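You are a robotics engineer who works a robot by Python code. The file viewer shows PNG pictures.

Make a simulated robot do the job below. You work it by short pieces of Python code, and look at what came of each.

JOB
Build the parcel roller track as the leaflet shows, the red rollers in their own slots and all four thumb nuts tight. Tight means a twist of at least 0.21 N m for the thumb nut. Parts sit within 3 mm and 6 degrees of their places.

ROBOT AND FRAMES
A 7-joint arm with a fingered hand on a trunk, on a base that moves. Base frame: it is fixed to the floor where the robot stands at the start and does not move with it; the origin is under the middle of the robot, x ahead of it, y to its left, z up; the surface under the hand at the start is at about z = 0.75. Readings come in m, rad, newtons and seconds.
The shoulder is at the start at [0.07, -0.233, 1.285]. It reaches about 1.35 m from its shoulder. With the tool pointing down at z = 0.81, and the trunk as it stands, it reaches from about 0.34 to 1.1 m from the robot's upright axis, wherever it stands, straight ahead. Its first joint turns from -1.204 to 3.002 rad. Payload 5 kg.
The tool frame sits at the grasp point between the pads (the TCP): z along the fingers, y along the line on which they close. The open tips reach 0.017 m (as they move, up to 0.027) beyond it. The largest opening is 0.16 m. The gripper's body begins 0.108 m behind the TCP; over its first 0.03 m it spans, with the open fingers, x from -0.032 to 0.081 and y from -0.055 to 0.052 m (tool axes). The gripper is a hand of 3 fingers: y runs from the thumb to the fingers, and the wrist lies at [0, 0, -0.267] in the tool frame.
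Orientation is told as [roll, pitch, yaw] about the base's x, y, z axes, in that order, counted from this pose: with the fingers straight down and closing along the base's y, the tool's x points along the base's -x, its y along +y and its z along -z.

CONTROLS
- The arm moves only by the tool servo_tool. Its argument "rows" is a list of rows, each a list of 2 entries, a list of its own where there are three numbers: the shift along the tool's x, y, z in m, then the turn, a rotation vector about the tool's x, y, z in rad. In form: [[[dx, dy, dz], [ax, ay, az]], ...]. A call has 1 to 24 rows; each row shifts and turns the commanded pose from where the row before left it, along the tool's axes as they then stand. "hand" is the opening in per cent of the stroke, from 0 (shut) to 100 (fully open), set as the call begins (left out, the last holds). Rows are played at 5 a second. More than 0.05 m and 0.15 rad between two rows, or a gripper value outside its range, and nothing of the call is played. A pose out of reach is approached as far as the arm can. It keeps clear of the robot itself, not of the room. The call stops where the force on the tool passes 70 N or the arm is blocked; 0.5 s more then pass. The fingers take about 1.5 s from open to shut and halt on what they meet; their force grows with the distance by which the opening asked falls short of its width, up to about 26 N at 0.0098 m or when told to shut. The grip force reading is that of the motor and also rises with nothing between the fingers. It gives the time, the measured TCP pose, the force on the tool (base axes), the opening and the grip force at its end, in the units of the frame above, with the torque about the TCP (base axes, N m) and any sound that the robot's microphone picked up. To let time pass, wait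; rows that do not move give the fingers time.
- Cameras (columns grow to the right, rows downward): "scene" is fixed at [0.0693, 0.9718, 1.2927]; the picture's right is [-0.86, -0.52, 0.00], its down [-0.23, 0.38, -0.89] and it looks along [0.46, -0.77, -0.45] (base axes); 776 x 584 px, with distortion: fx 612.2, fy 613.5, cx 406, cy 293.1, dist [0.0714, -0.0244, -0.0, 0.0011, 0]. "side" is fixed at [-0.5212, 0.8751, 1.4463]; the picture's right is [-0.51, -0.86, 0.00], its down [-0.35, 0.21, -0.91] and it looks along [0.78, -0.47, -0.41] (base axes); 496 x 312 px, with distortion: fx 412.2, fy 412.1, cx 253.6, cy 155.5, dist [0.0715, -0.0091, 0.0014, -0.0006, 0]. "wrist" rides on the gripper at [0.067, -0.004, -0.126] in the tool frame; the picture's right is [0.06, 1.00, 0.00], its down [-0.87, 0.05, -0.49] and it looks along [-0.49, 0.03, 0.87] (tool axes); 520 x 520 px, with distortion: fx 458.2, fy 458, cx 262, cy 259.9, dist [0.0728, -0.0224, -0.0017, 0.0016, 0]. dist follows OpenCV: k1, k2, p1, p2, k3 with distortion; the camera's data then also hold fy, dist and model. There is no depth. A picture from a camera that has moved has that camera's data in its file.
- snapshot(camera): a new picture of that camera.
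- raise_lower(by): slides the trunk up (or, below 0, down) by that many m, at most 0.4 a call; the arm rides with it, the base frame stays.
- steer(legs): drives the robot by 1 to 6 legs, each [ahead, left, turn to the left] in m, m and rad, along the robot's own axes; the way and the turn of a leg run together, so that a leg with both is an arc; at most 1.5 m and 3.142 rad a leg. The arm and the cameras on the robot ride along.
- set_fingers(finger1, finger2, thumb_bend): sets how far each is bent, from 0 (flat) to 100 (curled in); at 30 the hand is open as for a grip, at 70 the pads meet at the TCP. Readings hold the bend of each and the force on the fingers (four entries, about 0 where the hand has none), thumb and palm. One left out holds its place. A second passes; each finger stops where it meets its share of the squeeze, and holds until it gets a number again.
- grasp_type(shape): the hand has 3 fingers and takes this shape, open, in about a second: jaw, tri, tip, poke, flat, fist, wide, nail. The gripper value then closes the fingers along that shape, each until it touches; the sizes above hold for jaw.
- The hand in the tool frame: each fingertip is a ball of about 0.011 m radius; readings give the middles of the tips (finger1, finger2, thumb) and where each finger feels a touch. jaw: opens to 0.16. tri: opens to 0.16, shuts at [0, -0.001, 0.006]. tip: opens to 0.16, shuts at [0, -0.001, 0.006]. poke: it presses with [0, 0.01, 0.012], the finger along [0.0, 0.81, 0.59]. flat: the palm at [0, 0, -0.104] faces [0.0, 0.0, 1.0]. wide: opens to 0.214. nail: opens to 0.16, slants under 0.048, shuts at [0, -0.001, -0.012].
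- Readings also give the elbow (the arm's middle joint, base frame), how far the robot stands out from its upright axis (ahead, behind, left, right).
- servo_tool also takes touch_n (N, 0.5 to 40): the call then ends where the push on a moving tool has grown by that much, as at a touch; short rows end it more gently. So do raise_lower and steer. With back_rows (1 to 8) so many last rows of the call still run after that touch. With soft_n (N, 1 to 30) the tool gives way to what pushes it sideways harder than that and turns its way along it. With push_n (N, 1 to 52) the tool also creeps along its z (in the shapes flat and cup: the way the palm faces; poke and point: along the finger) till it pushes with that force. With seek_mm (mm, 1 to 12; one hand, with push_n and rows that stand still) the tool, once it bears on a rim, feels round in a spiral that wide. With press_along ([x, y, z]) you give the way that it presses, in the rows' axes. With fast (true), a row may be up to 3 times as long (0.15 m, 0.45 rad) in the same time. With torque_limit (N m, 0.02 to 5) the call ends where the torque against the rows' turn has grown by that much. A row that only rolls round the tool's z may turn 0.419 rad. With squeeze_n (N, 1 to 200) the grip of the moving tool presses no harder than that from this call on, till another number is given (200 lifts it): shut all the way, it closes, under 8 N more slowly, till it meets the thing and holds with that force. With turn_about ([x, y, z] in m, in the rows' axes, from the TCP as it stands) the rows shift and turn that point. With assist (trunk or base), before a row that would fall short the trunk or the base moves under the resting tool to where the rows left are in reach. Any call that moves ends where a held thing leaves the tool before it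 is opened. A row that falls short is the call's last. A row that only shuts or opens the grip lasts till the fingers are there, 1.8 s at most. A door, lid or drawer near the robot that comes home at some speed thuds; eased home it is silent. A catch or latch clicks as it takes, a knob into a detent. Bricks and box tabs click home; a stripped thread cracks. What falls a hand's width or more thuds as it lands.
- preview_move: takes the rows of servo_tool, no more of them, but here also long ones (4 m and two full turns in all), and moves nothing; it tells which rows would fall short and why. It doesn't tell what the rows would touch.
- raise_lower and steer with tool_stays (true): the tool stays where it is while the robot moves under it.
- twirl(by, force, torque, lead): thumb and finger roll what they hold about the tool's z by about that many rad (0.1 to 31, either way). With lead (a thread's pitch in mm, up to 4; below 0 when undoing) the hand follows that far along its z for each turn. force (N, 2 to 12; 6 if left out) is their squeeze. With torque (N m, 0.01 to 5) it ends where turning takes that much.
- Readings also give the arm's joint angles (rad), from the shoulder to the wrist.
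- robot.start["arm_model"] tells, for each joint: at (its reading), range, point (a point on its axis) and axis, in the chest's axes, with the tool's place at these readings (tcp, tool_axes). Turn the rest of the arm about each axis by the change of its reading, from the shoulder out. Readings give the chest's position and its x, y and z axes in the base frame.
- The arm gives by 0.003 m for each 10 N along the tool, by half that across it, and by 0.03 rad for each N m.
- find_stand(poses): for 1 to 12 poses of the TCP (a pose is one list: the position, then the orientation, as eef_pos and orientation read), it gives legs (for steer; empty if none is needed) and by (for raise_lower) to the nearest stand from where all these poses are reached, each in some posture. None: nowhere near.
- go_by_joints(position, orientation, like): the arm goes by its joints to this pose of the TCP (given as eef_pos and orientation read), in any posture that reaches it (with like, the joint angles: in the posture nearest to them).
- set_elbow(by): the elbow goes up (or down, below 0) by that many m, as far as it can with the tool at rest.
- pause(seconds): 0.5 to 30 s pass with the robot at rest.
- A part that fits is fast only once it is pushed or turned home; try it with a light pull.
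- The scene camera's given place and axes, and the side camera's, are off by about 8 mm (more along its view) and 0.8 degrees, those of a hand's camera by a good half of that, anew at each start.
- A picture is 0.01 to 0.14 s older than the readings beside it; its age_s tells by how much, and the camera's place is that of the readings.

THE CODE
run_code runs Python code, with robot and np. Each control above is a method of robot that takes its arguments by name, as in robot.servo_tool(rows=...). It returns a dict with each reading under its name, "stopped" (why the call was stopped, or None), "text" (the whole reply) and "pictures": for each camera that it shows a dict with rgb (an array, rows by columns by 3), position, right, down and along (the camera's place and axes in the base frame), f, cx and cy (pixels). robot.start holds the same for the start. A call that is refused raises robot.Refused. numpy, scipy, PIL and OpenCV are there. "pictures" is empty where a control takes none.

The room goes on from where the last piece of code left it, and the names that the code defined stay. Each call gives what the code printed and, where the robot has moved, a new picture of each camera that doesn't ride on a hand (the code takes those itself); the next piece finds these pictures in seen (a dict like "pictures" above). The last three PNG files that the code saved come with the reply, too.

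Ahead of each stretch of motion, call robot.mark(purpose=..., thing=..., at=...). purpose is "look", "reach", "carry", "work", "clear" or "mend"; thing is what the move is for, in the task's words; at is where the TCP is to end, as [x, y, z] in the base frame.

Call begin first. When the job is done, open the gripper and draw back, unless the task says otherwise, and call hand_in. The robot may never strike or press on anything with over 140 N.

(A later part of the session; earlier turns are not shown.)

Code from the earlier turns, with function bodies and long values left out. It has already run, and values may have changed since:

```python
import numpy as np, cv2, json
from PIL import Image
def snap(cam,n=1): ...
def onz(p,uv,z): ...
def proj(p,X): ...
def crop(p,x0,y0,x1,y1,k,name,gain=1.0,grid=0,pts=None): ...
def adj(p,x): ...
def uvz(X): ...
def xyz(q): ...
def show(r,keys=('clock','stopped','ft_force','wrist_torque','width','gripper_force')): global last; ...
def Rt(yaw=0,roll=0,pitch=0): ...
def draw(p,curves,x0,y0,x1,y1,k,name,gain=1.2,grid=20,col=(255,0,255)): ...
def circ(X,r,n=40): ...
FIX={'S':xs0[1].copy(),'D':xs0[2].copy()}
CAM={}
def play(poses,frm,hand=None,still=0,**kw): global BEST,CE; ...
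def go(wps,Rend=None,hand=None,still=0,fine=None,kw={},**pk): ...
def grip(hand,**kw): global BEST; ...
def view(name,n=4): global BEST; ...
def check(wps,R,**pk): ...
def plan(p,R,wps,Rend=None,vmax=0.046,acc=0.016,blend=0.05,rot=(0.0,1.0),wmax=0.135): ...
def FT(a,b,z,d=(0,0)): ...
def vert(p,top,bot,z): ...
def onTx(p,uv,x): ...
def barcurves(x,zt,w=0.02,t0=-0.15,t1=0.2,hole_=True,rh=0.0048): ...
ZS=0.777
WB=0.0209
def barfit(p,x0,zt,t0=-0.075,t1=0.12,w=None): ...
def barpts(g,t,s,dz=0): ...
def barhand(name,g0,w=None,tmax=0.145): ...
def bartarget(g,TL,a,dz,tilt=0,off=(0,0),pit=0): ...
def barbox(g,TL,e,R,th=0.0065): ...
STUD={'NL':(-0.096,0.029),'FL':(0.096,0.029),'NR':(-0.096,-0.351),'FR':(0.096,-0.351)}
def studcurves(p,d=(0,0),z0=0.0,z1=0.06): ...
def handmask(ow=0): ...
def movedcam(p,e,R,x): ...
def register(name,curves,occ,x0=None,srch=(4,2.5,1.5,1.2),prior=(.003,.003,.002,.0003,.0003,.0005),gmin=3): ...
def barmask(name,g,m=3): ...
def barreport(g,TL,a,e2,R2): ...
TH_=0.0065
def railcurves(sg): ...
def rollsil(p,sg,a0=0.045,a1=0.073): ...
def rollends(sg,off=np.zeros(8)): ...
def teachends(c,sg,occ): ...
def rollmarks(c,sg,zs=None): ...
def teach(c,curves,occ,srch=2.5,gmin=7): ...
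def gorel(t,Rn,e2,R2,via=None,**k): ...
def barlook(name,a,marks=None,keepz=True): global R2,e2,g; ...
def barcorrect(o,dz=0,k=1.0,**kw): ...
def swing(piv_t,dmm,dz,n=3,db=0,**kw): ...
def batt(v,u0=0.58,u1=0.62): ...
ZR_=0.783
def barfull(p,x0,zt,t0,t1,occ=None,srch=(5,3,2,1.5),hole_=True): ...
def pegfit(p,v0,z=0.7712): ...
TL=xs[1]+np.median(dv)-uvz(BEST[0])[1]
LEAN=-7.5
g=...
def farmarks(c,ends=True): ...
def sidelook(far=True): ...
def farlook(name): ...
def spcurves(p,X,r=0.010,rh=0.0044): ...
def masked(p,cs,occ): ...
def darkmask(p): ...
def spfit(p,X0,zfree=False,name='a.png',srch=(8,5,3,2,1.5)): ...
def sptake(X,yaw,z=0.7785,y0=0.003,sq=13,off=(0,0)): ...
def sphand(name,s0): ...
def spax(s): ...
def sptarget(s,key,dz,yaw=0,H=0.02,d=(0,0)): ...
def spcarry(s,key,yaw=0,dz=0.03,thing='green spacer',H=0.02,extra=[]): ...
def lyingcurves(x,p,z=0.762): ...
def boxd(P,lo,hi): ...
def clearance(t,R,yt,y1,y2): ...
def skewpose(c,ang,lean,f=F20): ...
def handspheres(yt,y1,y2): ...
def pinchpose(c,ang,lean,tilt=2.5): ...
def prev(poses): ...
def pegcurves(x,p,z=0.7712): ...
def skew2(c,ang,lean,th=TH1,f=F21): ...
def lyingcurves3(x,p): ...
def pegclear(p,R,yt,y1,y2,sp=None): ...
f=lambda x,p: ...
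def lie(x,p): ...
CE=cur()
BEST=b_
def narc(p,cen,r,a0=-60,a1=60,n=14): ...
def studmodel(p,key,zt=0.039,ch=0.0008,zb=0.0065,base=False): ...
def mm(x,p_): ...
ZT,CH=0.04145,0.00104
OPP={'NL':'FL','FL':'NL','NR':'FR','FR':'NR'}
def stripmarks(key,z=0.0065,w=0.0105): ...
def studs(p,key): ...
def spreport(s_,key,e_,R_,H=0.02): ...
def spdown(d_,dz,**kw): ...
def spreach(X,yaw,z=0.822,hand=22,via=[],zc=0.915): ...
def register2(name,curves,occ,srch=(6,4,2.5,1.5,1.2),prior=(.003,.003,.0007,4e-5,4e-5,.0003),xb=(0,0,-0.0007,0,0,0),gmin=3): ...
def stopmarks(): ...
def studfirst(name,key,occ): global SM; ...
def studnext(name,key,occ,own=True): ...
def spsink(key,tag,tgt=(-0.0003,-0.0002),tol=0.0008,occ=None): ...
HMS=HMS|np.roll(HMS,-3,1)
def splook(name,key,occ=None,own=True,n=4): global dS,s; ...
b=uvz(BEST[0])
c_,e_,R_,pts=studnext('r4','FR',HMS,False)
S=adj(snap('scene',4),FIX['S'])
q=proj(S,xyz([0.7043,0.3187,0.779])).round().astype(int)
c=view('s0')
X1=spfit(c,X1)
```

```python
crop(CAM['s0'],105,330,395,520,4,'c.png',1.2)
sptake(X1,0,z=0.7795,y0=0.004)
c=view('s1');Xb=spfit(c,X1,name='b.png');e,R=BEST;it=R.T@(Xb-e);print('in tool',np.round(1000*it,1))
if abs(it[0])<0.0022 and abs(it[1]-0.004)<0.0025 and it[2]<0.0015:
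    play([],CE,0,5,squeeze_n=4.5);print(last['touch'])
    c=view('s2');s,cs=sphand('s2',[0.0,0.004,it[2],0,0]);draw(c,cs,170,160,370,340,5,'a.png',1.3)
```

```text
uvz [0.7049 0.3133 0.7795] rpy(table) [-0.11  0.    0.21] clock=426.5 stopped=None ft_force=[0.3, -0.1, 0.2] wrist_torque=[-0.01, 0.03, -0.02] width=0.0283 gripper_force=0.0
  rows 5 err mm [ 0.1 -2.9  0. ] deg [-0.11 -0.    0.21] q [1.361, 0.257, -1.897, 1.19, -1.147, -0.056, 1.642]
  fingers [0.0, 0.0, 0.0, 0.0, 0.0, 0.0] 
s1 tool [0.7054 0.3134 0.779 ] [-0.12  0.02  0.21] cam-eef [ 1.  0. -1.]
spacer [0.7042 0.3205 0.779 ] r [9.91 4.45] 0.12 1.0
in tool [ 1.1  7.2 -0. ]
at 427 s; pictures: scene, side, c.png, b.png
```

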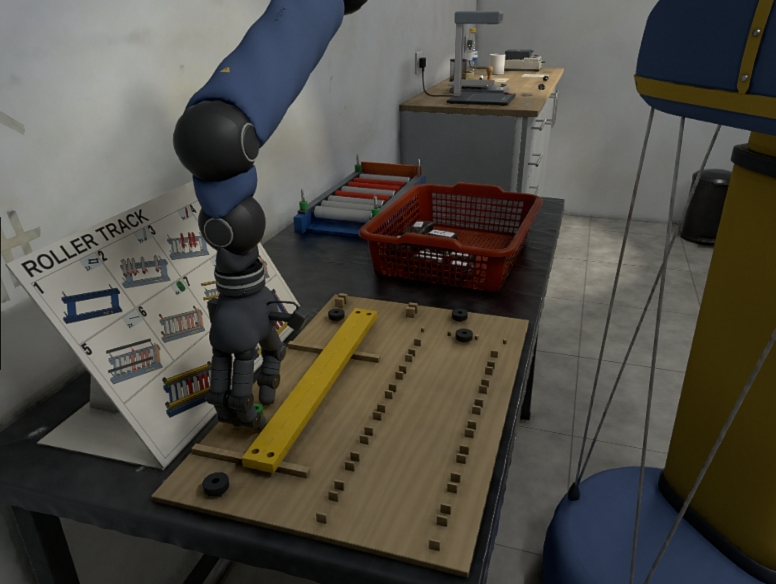

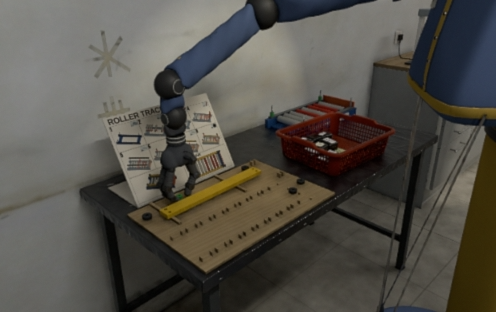

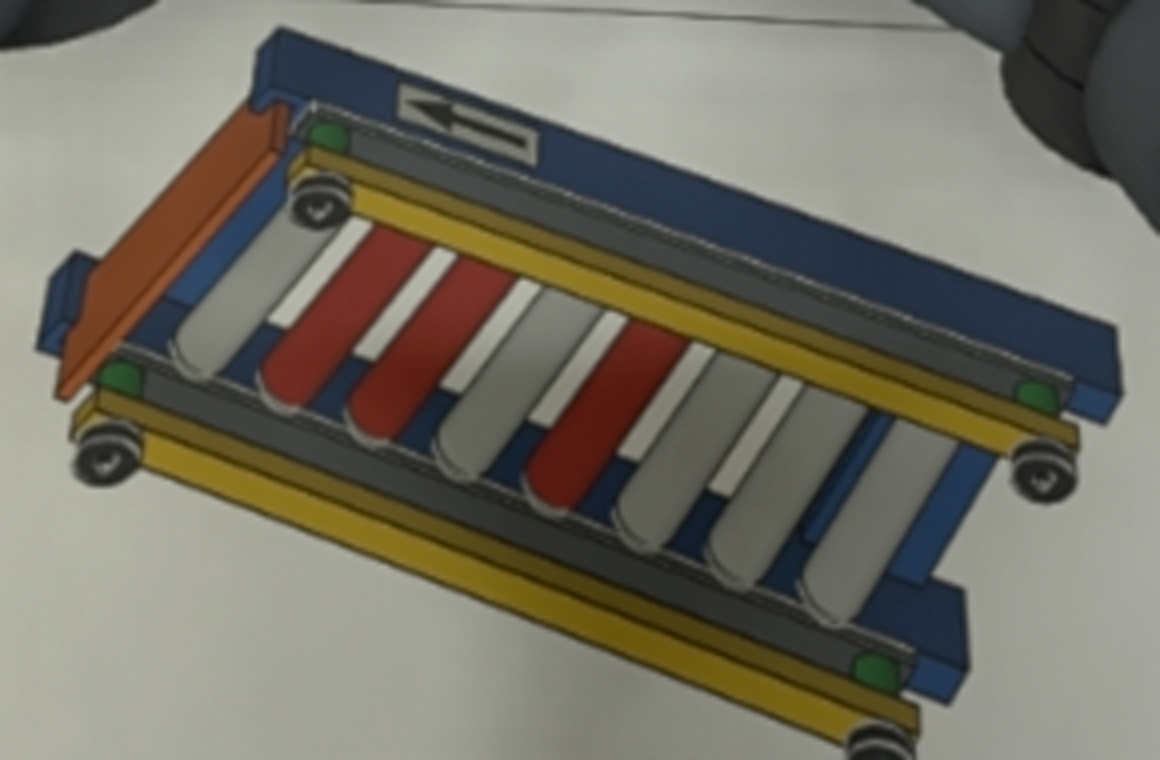

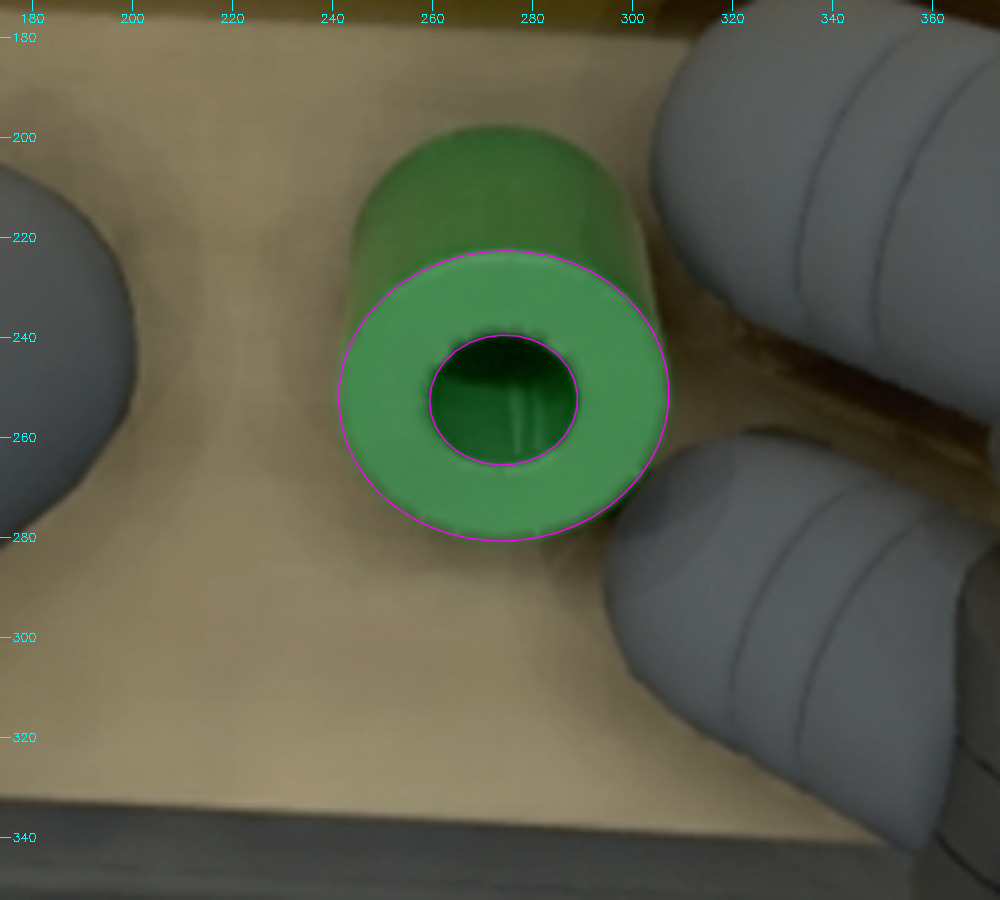

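```python
play([(BEST[0]+xyz([-0.0007,0.003,0.0]),BEST[1])],BEST,0,6,squeeze_n=4.5);print(last['touch'],last['fingertips'])
c=view('s2');s,cs=sphand('s2',[0.0,0.004,it[2],0,0]);draw(c,cs,170,160,370,340,5,'a.png',1.3)
```

```text
uvz [0.7056 0.3171 0.7799] rpy(table) [-0.11  0.    0.21] clock=428.1 stopped=None ft_force=[0.9, -0.1, 0.9] wrist_torque=[0.0, 0.01, -0.01] width=0.0048 gripper_force=3.1
  rows 7 err mm [1.  0.7 0.9] deg [ 0.01 -0.02  0.  ] q [1.361, 0.251, -1.897, 1.182, -1.148, -0.054, 1.639]
  fingers [3.0, 2.5, 0.0, 0.0, 5.2, 0.0] 
[[0.0073, 0.0116, 0.0074], [-0.0069, 0.0092, 0.0068], [-0.0009, -0.0048, 0.0067]] [[0.0151, 0.0169, 0.0065], [-0.0144, 0.0127, 0.0067], [0.0001, -0.0143, 0.0058]]
s2 tool [0.705  0.3165 0.7802] [-0.12  0.03  0.22] cam-eef [-1.1 -1.1  0.6]
spacer in tool mm [0.75 4.97 0.51] tilt [-1.3 -0.8] 0.13 1.0
at 428 s; pictures: scene, side, a.png
```

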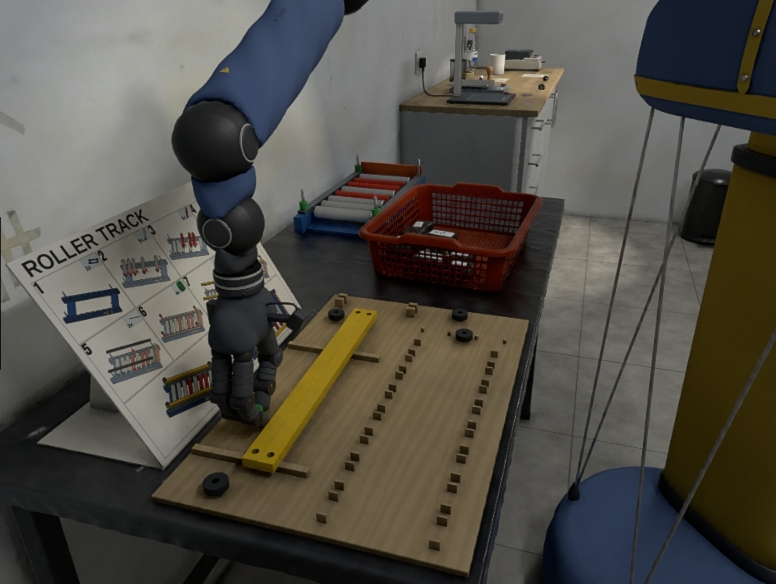

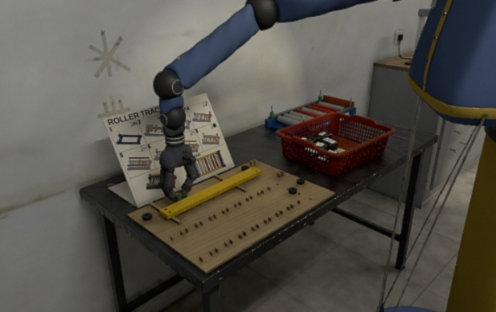

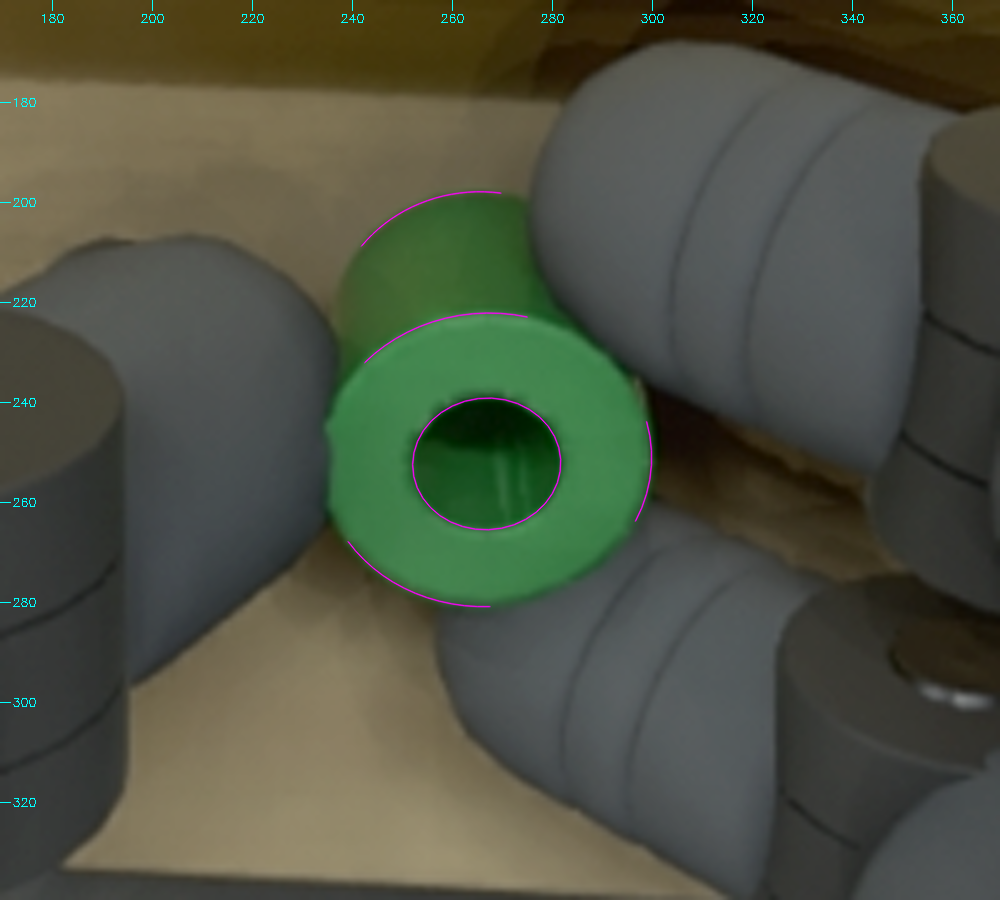

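```python
s_=s.copy();s_[3:]*=0.0
t,Rn=sptarget(s_,'NR',0.033,0);t=uvz(t);b=uvz(BEST[0]);robot.mark(purpose='carry',thing='green spacer',at=list(xyz(t-[0,0,0.06])))
go([b+[0,0,0.03]],None,fine=True,acc=0.007,kw=dict(squeeze_n=4))
c=view('s3',2);s1_,cs=sphand('s3',s);print(last['touch'],last['fingertips'])
if s1_[2]<0.002 and s1_[1]<0.0062:
    b=uvz(BEST[0]);wps=[(b[0],b[1],0.925),(t[0]-0.002,t[1]+0.004,0.925),t];pk=dict(acc=0.016,vmax=0.0495,blend=[0.09,0.04],rot=(0.15,0.8))
    if check(wps,Rn,**pk):
        go(wps,Rn,**pk);print(last['touch'],last['fingertips'])
        c=view('t0');s,cs=sphand('t0',s1_)
        c_,eS,RS,pts=studfirst('t0','NR',HMS);dS=spreport(s,'NR',eS,RS)
        draw(c_,[[k] for k in pts]+cs+[proj(c_,k) for k in SM],0,0,520,520,2,'b.png',1.3)
        draw(c_,[proj(c_,k) for k in studmodel(c_,'NR',ZT,CH,base=True)]+cs,200,140,330,300,7,'a.png',1.3,10)
```

```text
uvz [0.7056 0.3171 0.8088] rpy(table) [-0.11  0.06 -0.31] clock=429.3 stopped=None ft_force=[0.3, 0.1, 1.0] wrist_torque=[-0.02, 0.0, -0.02] width=0.0045 gripper_force=2.6
  rows 4 err mm [ 0.6  0.5 -1.4] deg [ 0.01  0.03 -0.53] q [1.401, 0.265, -1.892, 1.229, -1.173, -0.038, 1.677]
  fingers [2.9, 2.4, 0.1, 0.1, 5.0, 0.1] 
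s3 tool [0.705  0.3172 0.8089] [-0.08  0.08 -0.29] cam-eef [-1.2  0.3  0.2]
spacer in tool mm [0.76 4.79 0.8 ] tilt [-2.1 -0.1] 0.12 1.0
[[0.0077, 0.0108, 0.0068], [-0.0061, 0.0086, 0.0067], [0.0, -0.0045, 0.006]] [[0.0151, 0.0169, 0.0065], [-0.0144, 0.0127, 0.0067], [0.0001, -0.0143, 0.0058]]
preview: every row is in reach
uvz [ 0.7818 -0.8075  0.905 ] rpy(table) [-0.    0.06 -0.19] clock=436.3 stopped=None ft_force=[-0.1, 0.7, 0.2] wrist_torque=[-0.03, 0.01, -0.02] width=0.0039 gripper_force=3.2
  rows 28 err mm [-1.2 -1.1 -3. ] deg [ 0.    0.06 -0.19] q [1.501, 2.011, -1.932, 1.606, -1.145, 0.01, 0.284]
  fingers [3.3, 2.9, 0.0, 0.0, 5.0, 0.0] 
[[0.0077, 0.0119, 0.0072], [-0.0083, 0.009, 0.0078], [0.0009, -0.0052, 0.0056]] [[0.0151, 0.016, 0.007], [-0.0144, 0.0127, 0.0067], [0.0001, -0.0143, 0.0058]]
t0 tool [ 0.781  -0.8077  0.905 ] [ 0.03  0.14 -0.16] cam-eef [-1.6 -0.4 -0.1]
spacer in tool mm [0.44 5.06 0.23] tilt [-0.4 -2.1] 0.21 1.0
register: shift mm [ 0.62 -0.09 -0.79] rot deg [-0.     0.     0.015] res 0.24 n 112
  marks 23
  bottom rel. stud tip mm [-0.96 -1.97 29.46] tilt deg [ 0.2 -2. ]
at 436 s; pictures: scene, side, b.png, a.png
```

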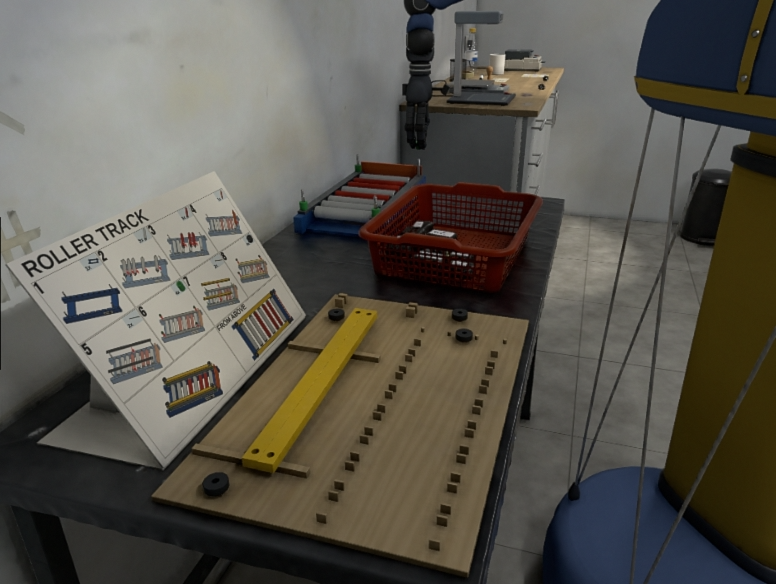

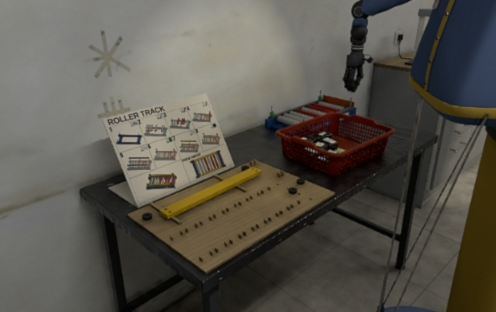

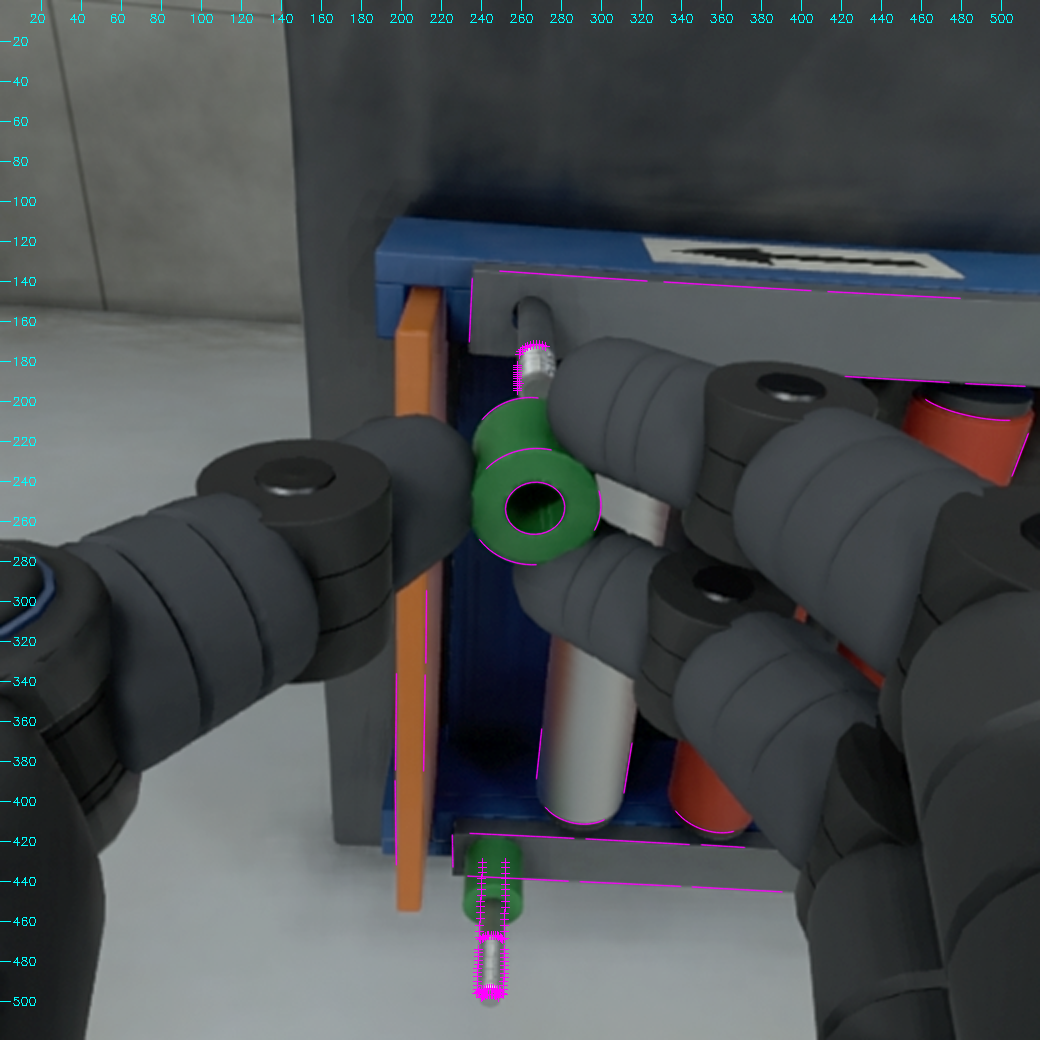

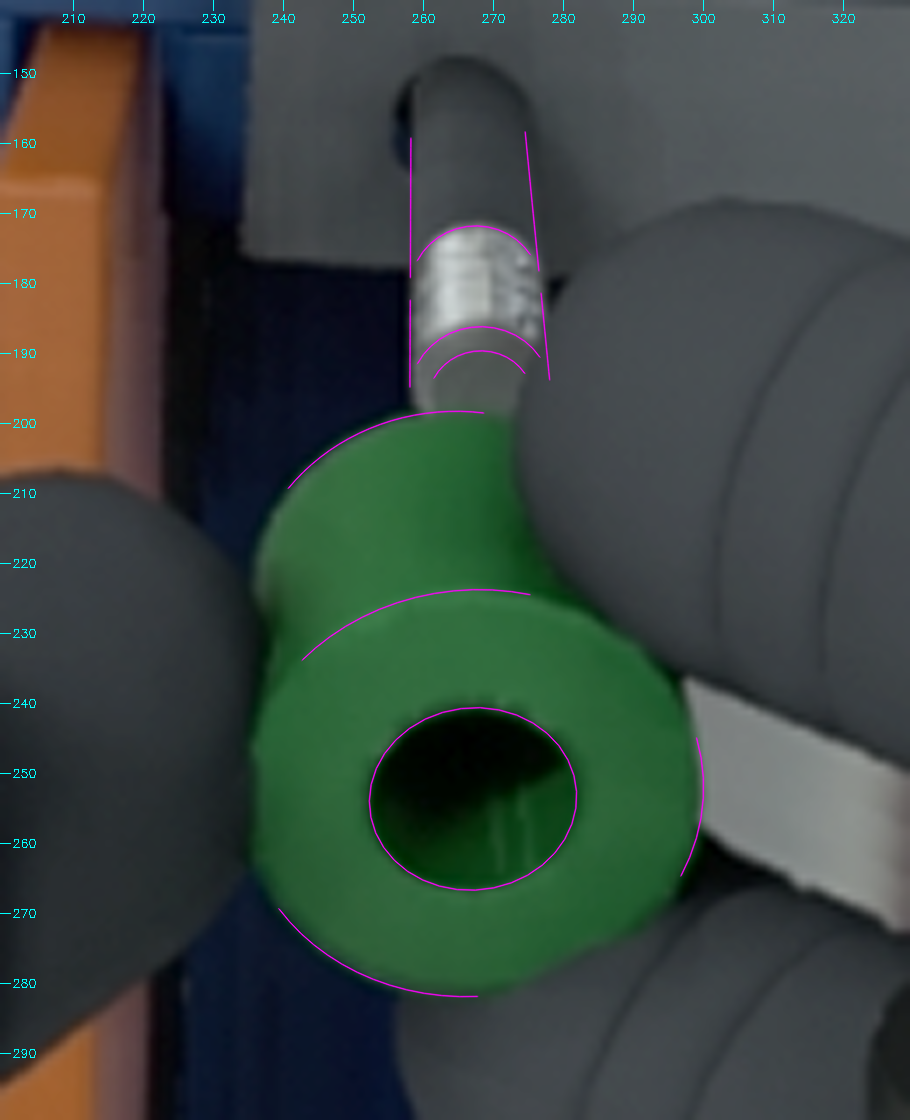

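```python
def studs(p,key): return studmodel(p,key,ZT,CH)+studmodel(p,OPP[key],ZT,CH)
spdown(dS-np.array([0.0004+0.0012,-0.0004,0]),0.0015)
splook('t1','NR')
spsink('NR','t2',tgt=(0.0004,-0.0004),tol=0.001)
```

```text
uvz [ 0.7843 -0.8052  0.878 ] rpy(table) [ 0.   -0.06 -0.19] clock=437.6 stopped=None ft_force=[0.2, 0.0, 0.0] wrist_torque=[0.02, 0.01, -0.02] width=0.0039 gripper_force=2.5
  rows 5 err mm [0.7 0.9 1. ] deg [-0.03 -0.2  -0.03] q [1.503, 1.984, -1.995, 1.588, -1.08, 0.012, 0.295]
  fingers [3.3, 3.0, 0.0, 0.0, 5.0, 0.1] 
t1 tool [ 0.7835 -0.8055  0.8781] [-0.04 -0.03 -0.16] cam-eef [-1.5 -0.5  0.2]
spacer in tool mm [0.4  5.07 0.3 ] tilt [-0.5 -2.1] 0.25 1.0
register: shift mm [-0.72  0.75 -1.23] rot deg [-0.003  0.006  0.027] res 0.12 n 339
  bottom rel. stud tip mm [0.36 1.06 2.08] tilt deg [ 0.6 -2.1]
uvz [ 0.7835 -0.8054  0.8764] rpy(table) [ 0.   -0.06 -0.19] clock=438.3 stopped=None ft_force=[-0.3, 0.4, 0.2] wrist_torque=[-0.01, 0.0, 0.0] width=0.0039 gripper_force=3.0
  rows 1 err mm [-0.   1.5 -0.8] deg [ 0.04 -0.03 -0.03] q [1.522, 1.986, -2.005, 1.583, -1.089, 0.007, 0.288]
  fingers [3.3, 3.0, 0.0, 0.0, 4.9, 0.0] 
t20 tool [ 0.7835 -0.8052  0.8764] [ 0.   -0.02 -0.14] cam-eef [-0.1  0.4  0.1]
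spacer in tool mm [0.52 5.06 0.06] tilt [-0.3 -1.9] 0.23 1.0
register: shift mm [ 0.2  -0.73 -1.27] rot deg [-0.003  0.005 -0.007] res 0.12 n 334
  bottom rel. stud tip mm [ 1.01 -0.01  0.62] tilt deg [ 0.3 -1.9]
uvz [ 0.7833 -0.8073  0.8707] rpy(table) [ 0.   -0.06 -0.19] clock=439.5 stopped=None ft_force=[-0.1, -0.1, -0.1] wrist_torque=[0.01, -0.03, 0.02] width=0.0036 gripper_force=2.8
  rows 4 err mm [ 0.2 -1.9 -0.1] deg [-0.   -0.04 -0.05] q [1.52, 1.983, -2.018, 1.578, -1.075, 0.009, 0.288]
  fingers [3.6, 3.0, 0.1, 0.0, 5.0, 0.0] 
[[0.0078, 0.0115, 0.0071], [-0.0083, 0.0093, 0.0065], [-0.0012, -0.0045, 0.0058]]
t2s tool [ 0.7826 -0.8067  0.8708] [-0.05 -0.01 -0.18] cam-eef [-1.5  1.1  0.2]
spacer in tool mm [ 0.48  5.03 -0.02] tilt [ 0.  -1.6] 0.17 1.0
register: shift mm [ 0.15  0.45 -0.98] rot deg [-0.001  0.003  0.04 ] res 0.13 n 311
  bottom rel. stud tip mm [ 0.   -0.33 -4.68] tilt deg [-0.  -1.6]
at 439 s; pictures: scene, side, a.png, b.png
```

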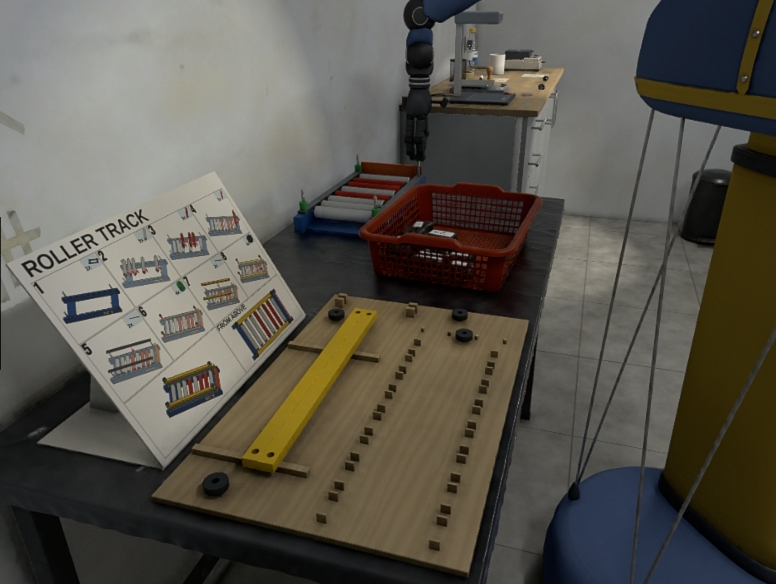

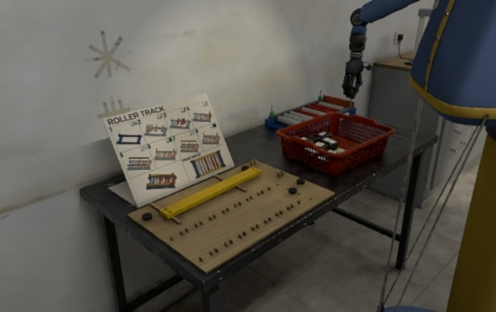

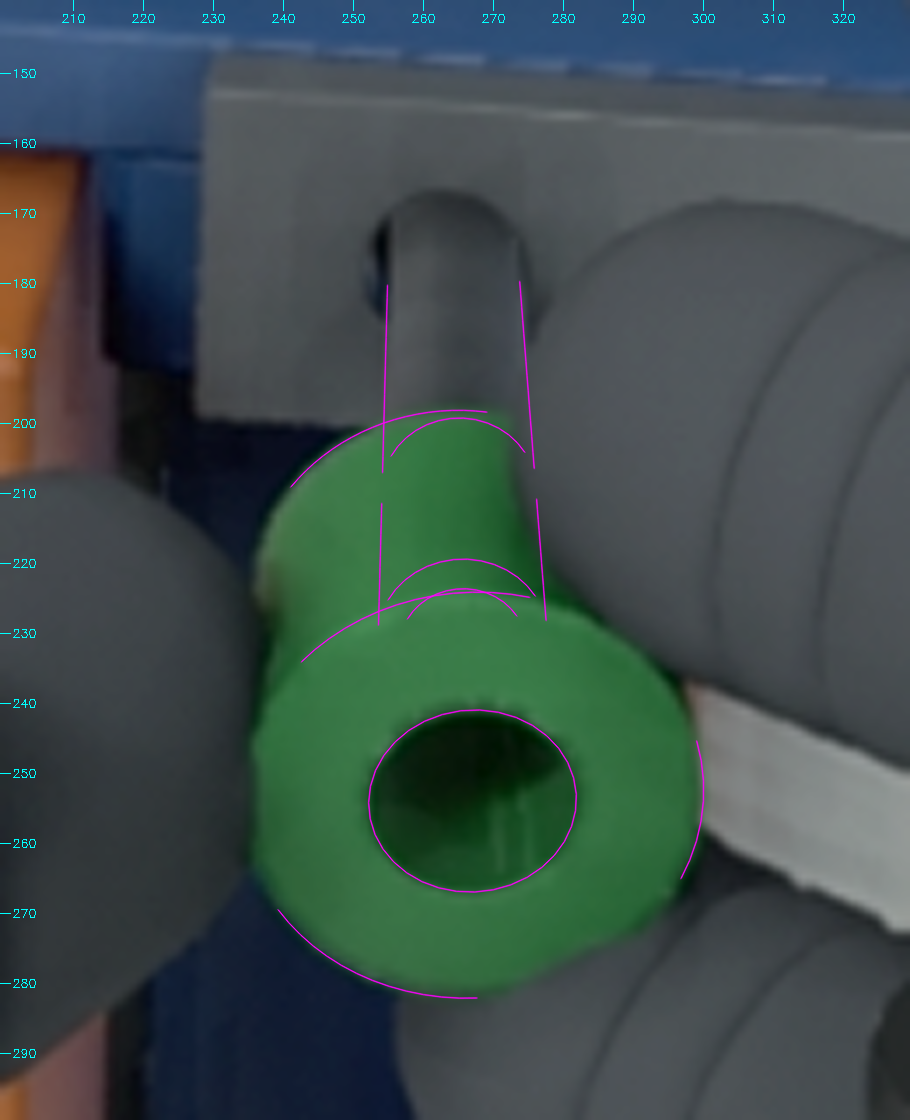

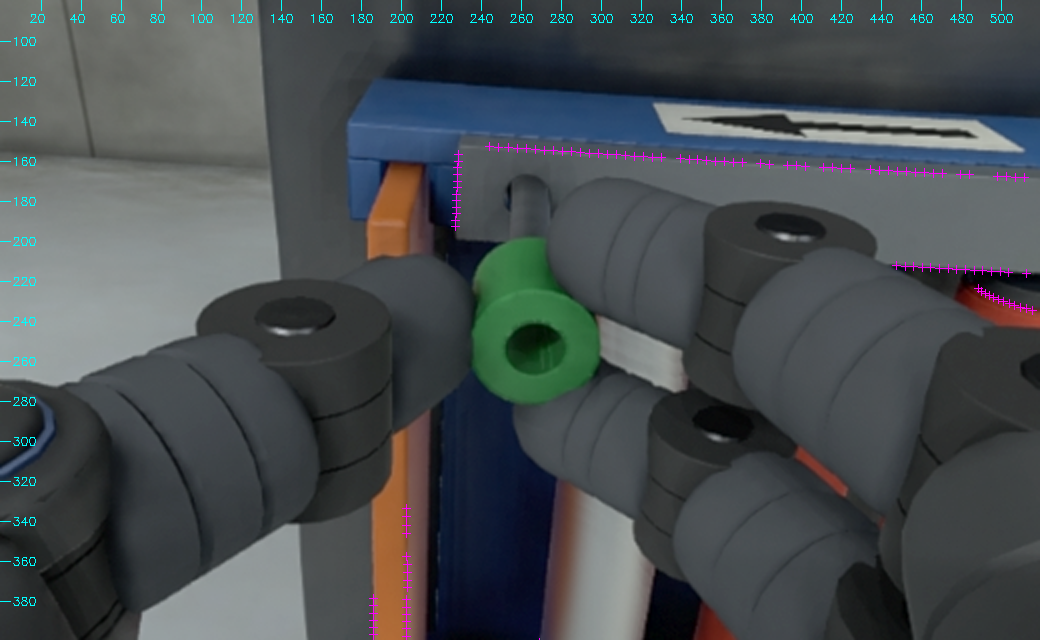

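```python
b=uvz(BEST[0])
go([b+[0.0002,-0.0003,-0.008],np.r_[b[:2]+[0.0002,-0.0003],0.849]],None,fine=True,acc=0.005,blend=0.004)
robot.mark(purpose='clear',thing='green spacer',at=list(xyz(b+[0,0,0.05])))
grip(16)
c=view('t4');c_,e_,R_,pts=studnext('t4','NR',HMS,False)
draw(c_,[proj(c_,circ(FT(*STUD['NR'],z_),0.01,40)) for z_ in(0.0065,0.0265)],180,140,350,310,6,'a.png',1.3,10)
S=adj(snap('scene',6),FIX['S'])
crop(S,180,290,420,500,4,'b.png',1.1,20)
print(g,TL,TH_,WB,ZS,ZR_,LEAN)
```

```text
uvz [ 0.7836 -0.8062  0.8486] rpy(table) [-0.06 -0.06 -0.13] clock=440.7 stopped=None ft_force=[-2.3, 0.4, 0.8] wrist_torque=[0.0, 0.05, 0.02] width=0.0042 gripper_force=4.6
  rows 4 err mm [ 0.8  0.8 -0.4] deg [-0.01 -0.04  0.05] q [1.522, 1.96, -2.072, 1.557, -1.021, 0.019, 0.291]
  fingers [5.2, 3.1, 0.1, 0.1, 5.0, 0.0] 
uvz [ 0.7836 -0.8068  0.8498] rpy(table) [-0.06 -0.06 -0.13] clock=441.8 stopped=None ft_force=[-0.6, -1.0, 0.3] wrist_torque=[0.0, 0.0, -0.01] width=0.0266 gripper_force=0.0
  fingers [0.1, 0.1, 0.0, 0.0, 0.0, 0.1] 
  tips [[0.0155, 0.0251, 0.0062], [-0.0157, 0.0241, 0.0061], [0.0002, -0.0249, 0.0045]]
t4 tool [ 0.7835 -0.8068  0.849 ] [-0.03  0.01 -0.13] cam-eef [-0.1  0.1 -1.7]
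register: shift mm [ 0.31  0.18 -0.72] rot deg [-0.001  0.001 -0.049] res 0.14 n 237
[-0.0005  0.0015 -0.0007  0.    ] 0.1883820160088364 0.0065 0.0209 0.777 0.783 -7.5
at 442 s; pictures: scene, side, a.png, b.png
```

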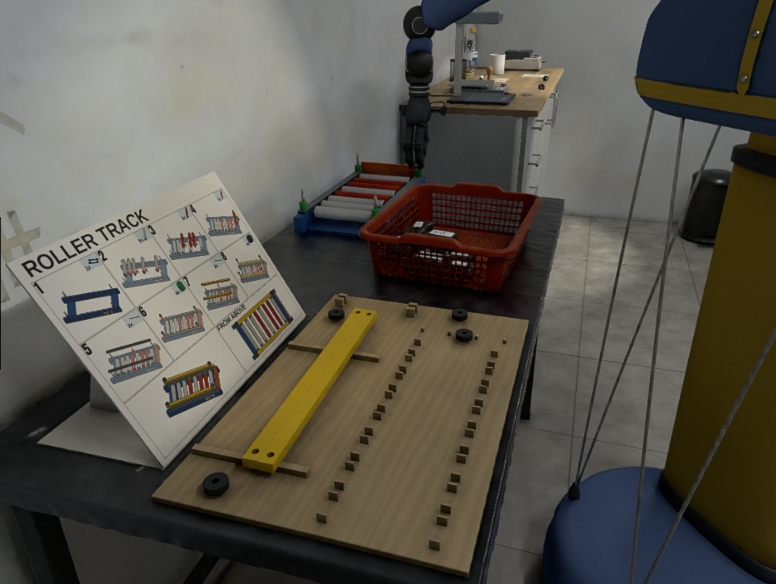

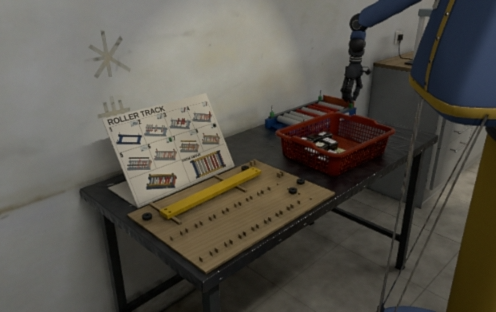

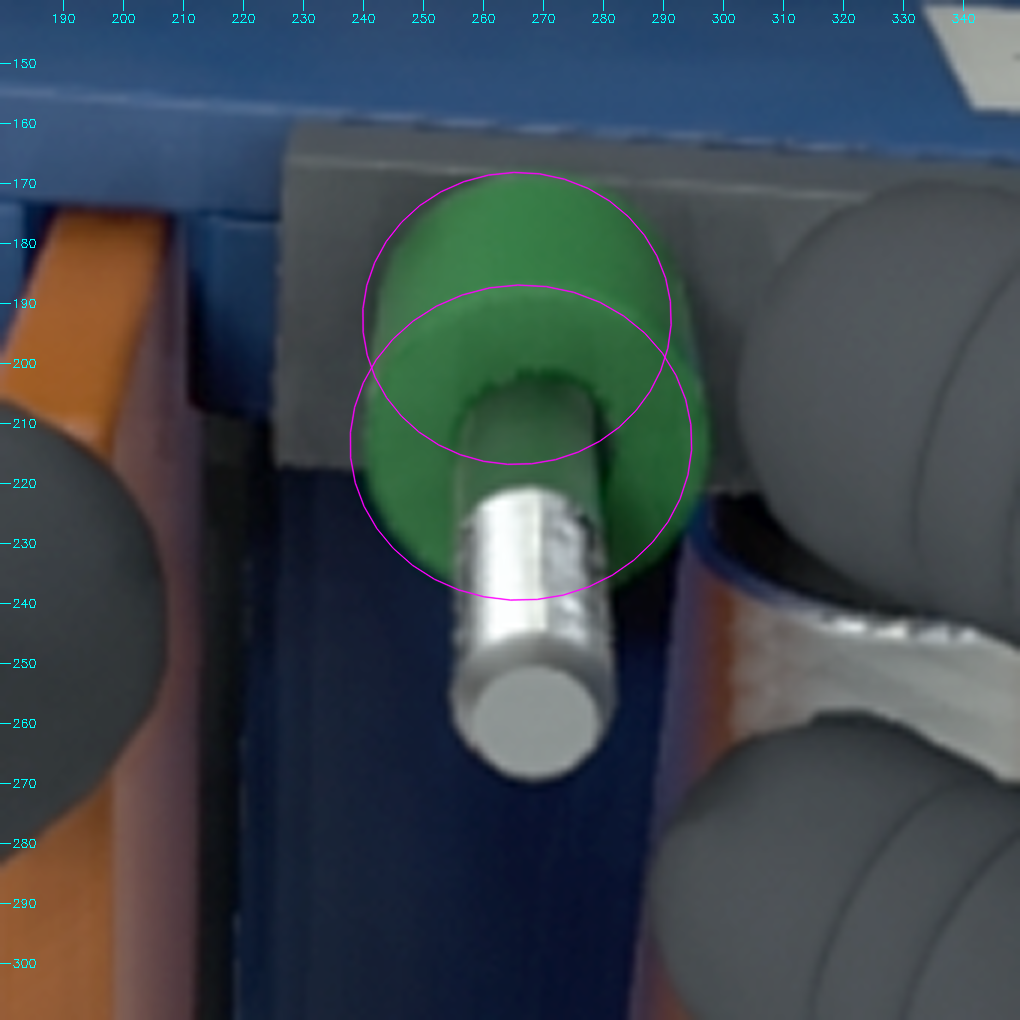

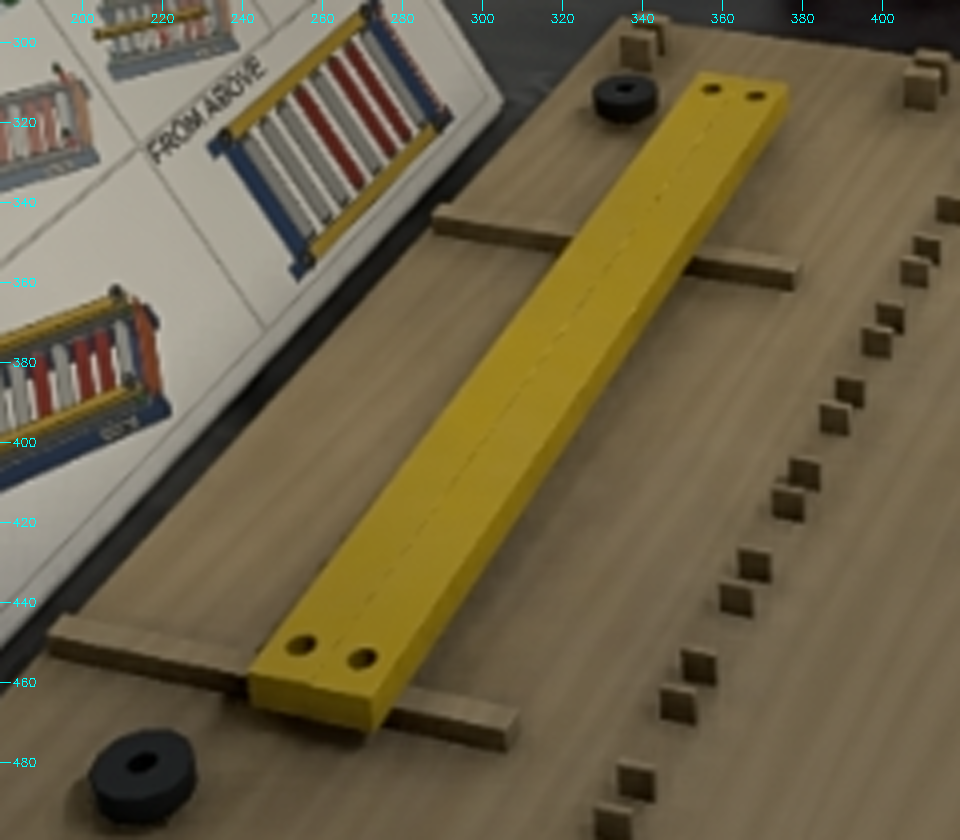

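```python
p=CAM['s0']
for px in [(0,211),(500,236),(1000,257)]: print('B far',uvz(onz(p,np.array(px)/2-0.25,0.783)))
for px in [(0,63),(500,92),(1000,112)]: print('seam',uvz(onz(p,np.array(px)/2-0.25,0.783)))
S=adj(snap('scene',6),FIX['S'])
HL={}
for n_,px in dict(AL=(362/4+180-.4,658/4+290-.4),BL=(301/4+180-.4,645/4+290-.4),AR=(756/4+180-.4,96/4+290-.4),BR=(712/4+180-.4,89/4+290-.4)).items():
    HL[n_]=uvz(onz(S,px,0.783));print(n_,HL[n_])
uA=0.6728-0.0209*1.5;Rn=Rt(90,0);t=np.array([uA-0.092,0.213,0.7993]);b=uvz(BEST[0])
robot.mark(purpose='reach',thing='yellow rail',at=list(xyz(t)))
wps=[(b[0],b[1],0.92),(t[0],t[1],0.915),t+[0,0,0.012]];pk=dict(acc=0.016,vmax=0.0495,blend=[0.04,0.09],rot=(0.12,0.88))
ps=plan(*CE,[xyz(w) for w in wps],Rn,**pk);print(len(ps))
if check(wps,Rn,**pk):
    k=len(ps)-20;play(ps[:k],CE);play(ps[k:],ps[k-1],hand=100,squeeze_n=200)
    c=view('u0');Image.fromarray(c['rgb']).resize((1040,1040),Image.BICUBIC).save('a.png');e,R=BEST;print(uvz(e+np.array(last['fingertips'])@R.T))
    S=adj(snap('scene',6),FIX['S']);q=proj(S,xyz([uA,0.213,0.79])).round().astype(int);crop(S,q[0]-40,q[1]-50,q[0]+50,q[1]+30,11,'b.png',1.2,20)
```

```text
B far [0.6719 0.2364 0.783 ]
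B far [0.6699 0.3165 0.783 ]
B far [0.6688 0.399  0.783 ]
seam [0.6506 0.2413 0.783 ]
seam [0.6488 0.3155 0.783 ]
seam [0.6475 0.3918 0.783 ]
AL [0.6376 0.4046 0.783 ]
BL [0.6586 0.4044 0.783 ]
AR [0.6443 0.0254 0.783 ]
BR [0.6654 0.0247 0.783 ]
27
preview: every row is in reach
uvz [ 0.7354 -0.597   0.917 ] rpy(table) [-0.23 -0.06  9.38] clock=443.8 stopped=None ft_force=[-0.2, 0.2, -0.5] wrist_torque=[0.0, -0.02, 0.0] width=0.0263 gripper_force=0.1
  rows 7 err mm [ 0.8 -3.2 -2. ] deg [-0.19 -0.05  0.02] q [1.525, 1.934, -1.927, 2.005, -1.199, -0.161, 0.565]
  fingers [0.0, 0.0, 0.0, 0.0, 0.0, 0.1] 
uvz [0.5474 0.2118 0.8149] rpy(table) [-0.06 -0.46 89.94] clock=448.9 stopped=None ft_force=[-0.1, 0.7, 0.7] wrist_torque=[0.01, 0.01, -0.01] width=0.159 gripper_force=0.1
  rows 20 err mm [-2.1 -1.2  3.6] deg [ 0.46 -0.06 -0.06] q [1.435, 0.361, -1.976, 1.745, -1.14, -0.211, 0.485]
  fingers [0.0, 0.0, 0.0, 0.0, 0.0, 0.1] 
u0 tool [0.5472 0.2126 0.8149] [-0.08 -0.42 89.9 ] cam-eef [-0.3  1.6 -0.1]
[[0.4558 0.1984 0.8077]
 [0.4564 0.2281 0.8092]
 [0.6394 0.2128 0.8101]]
at 449 s; pictures: scene, side, a.png, b.png
```

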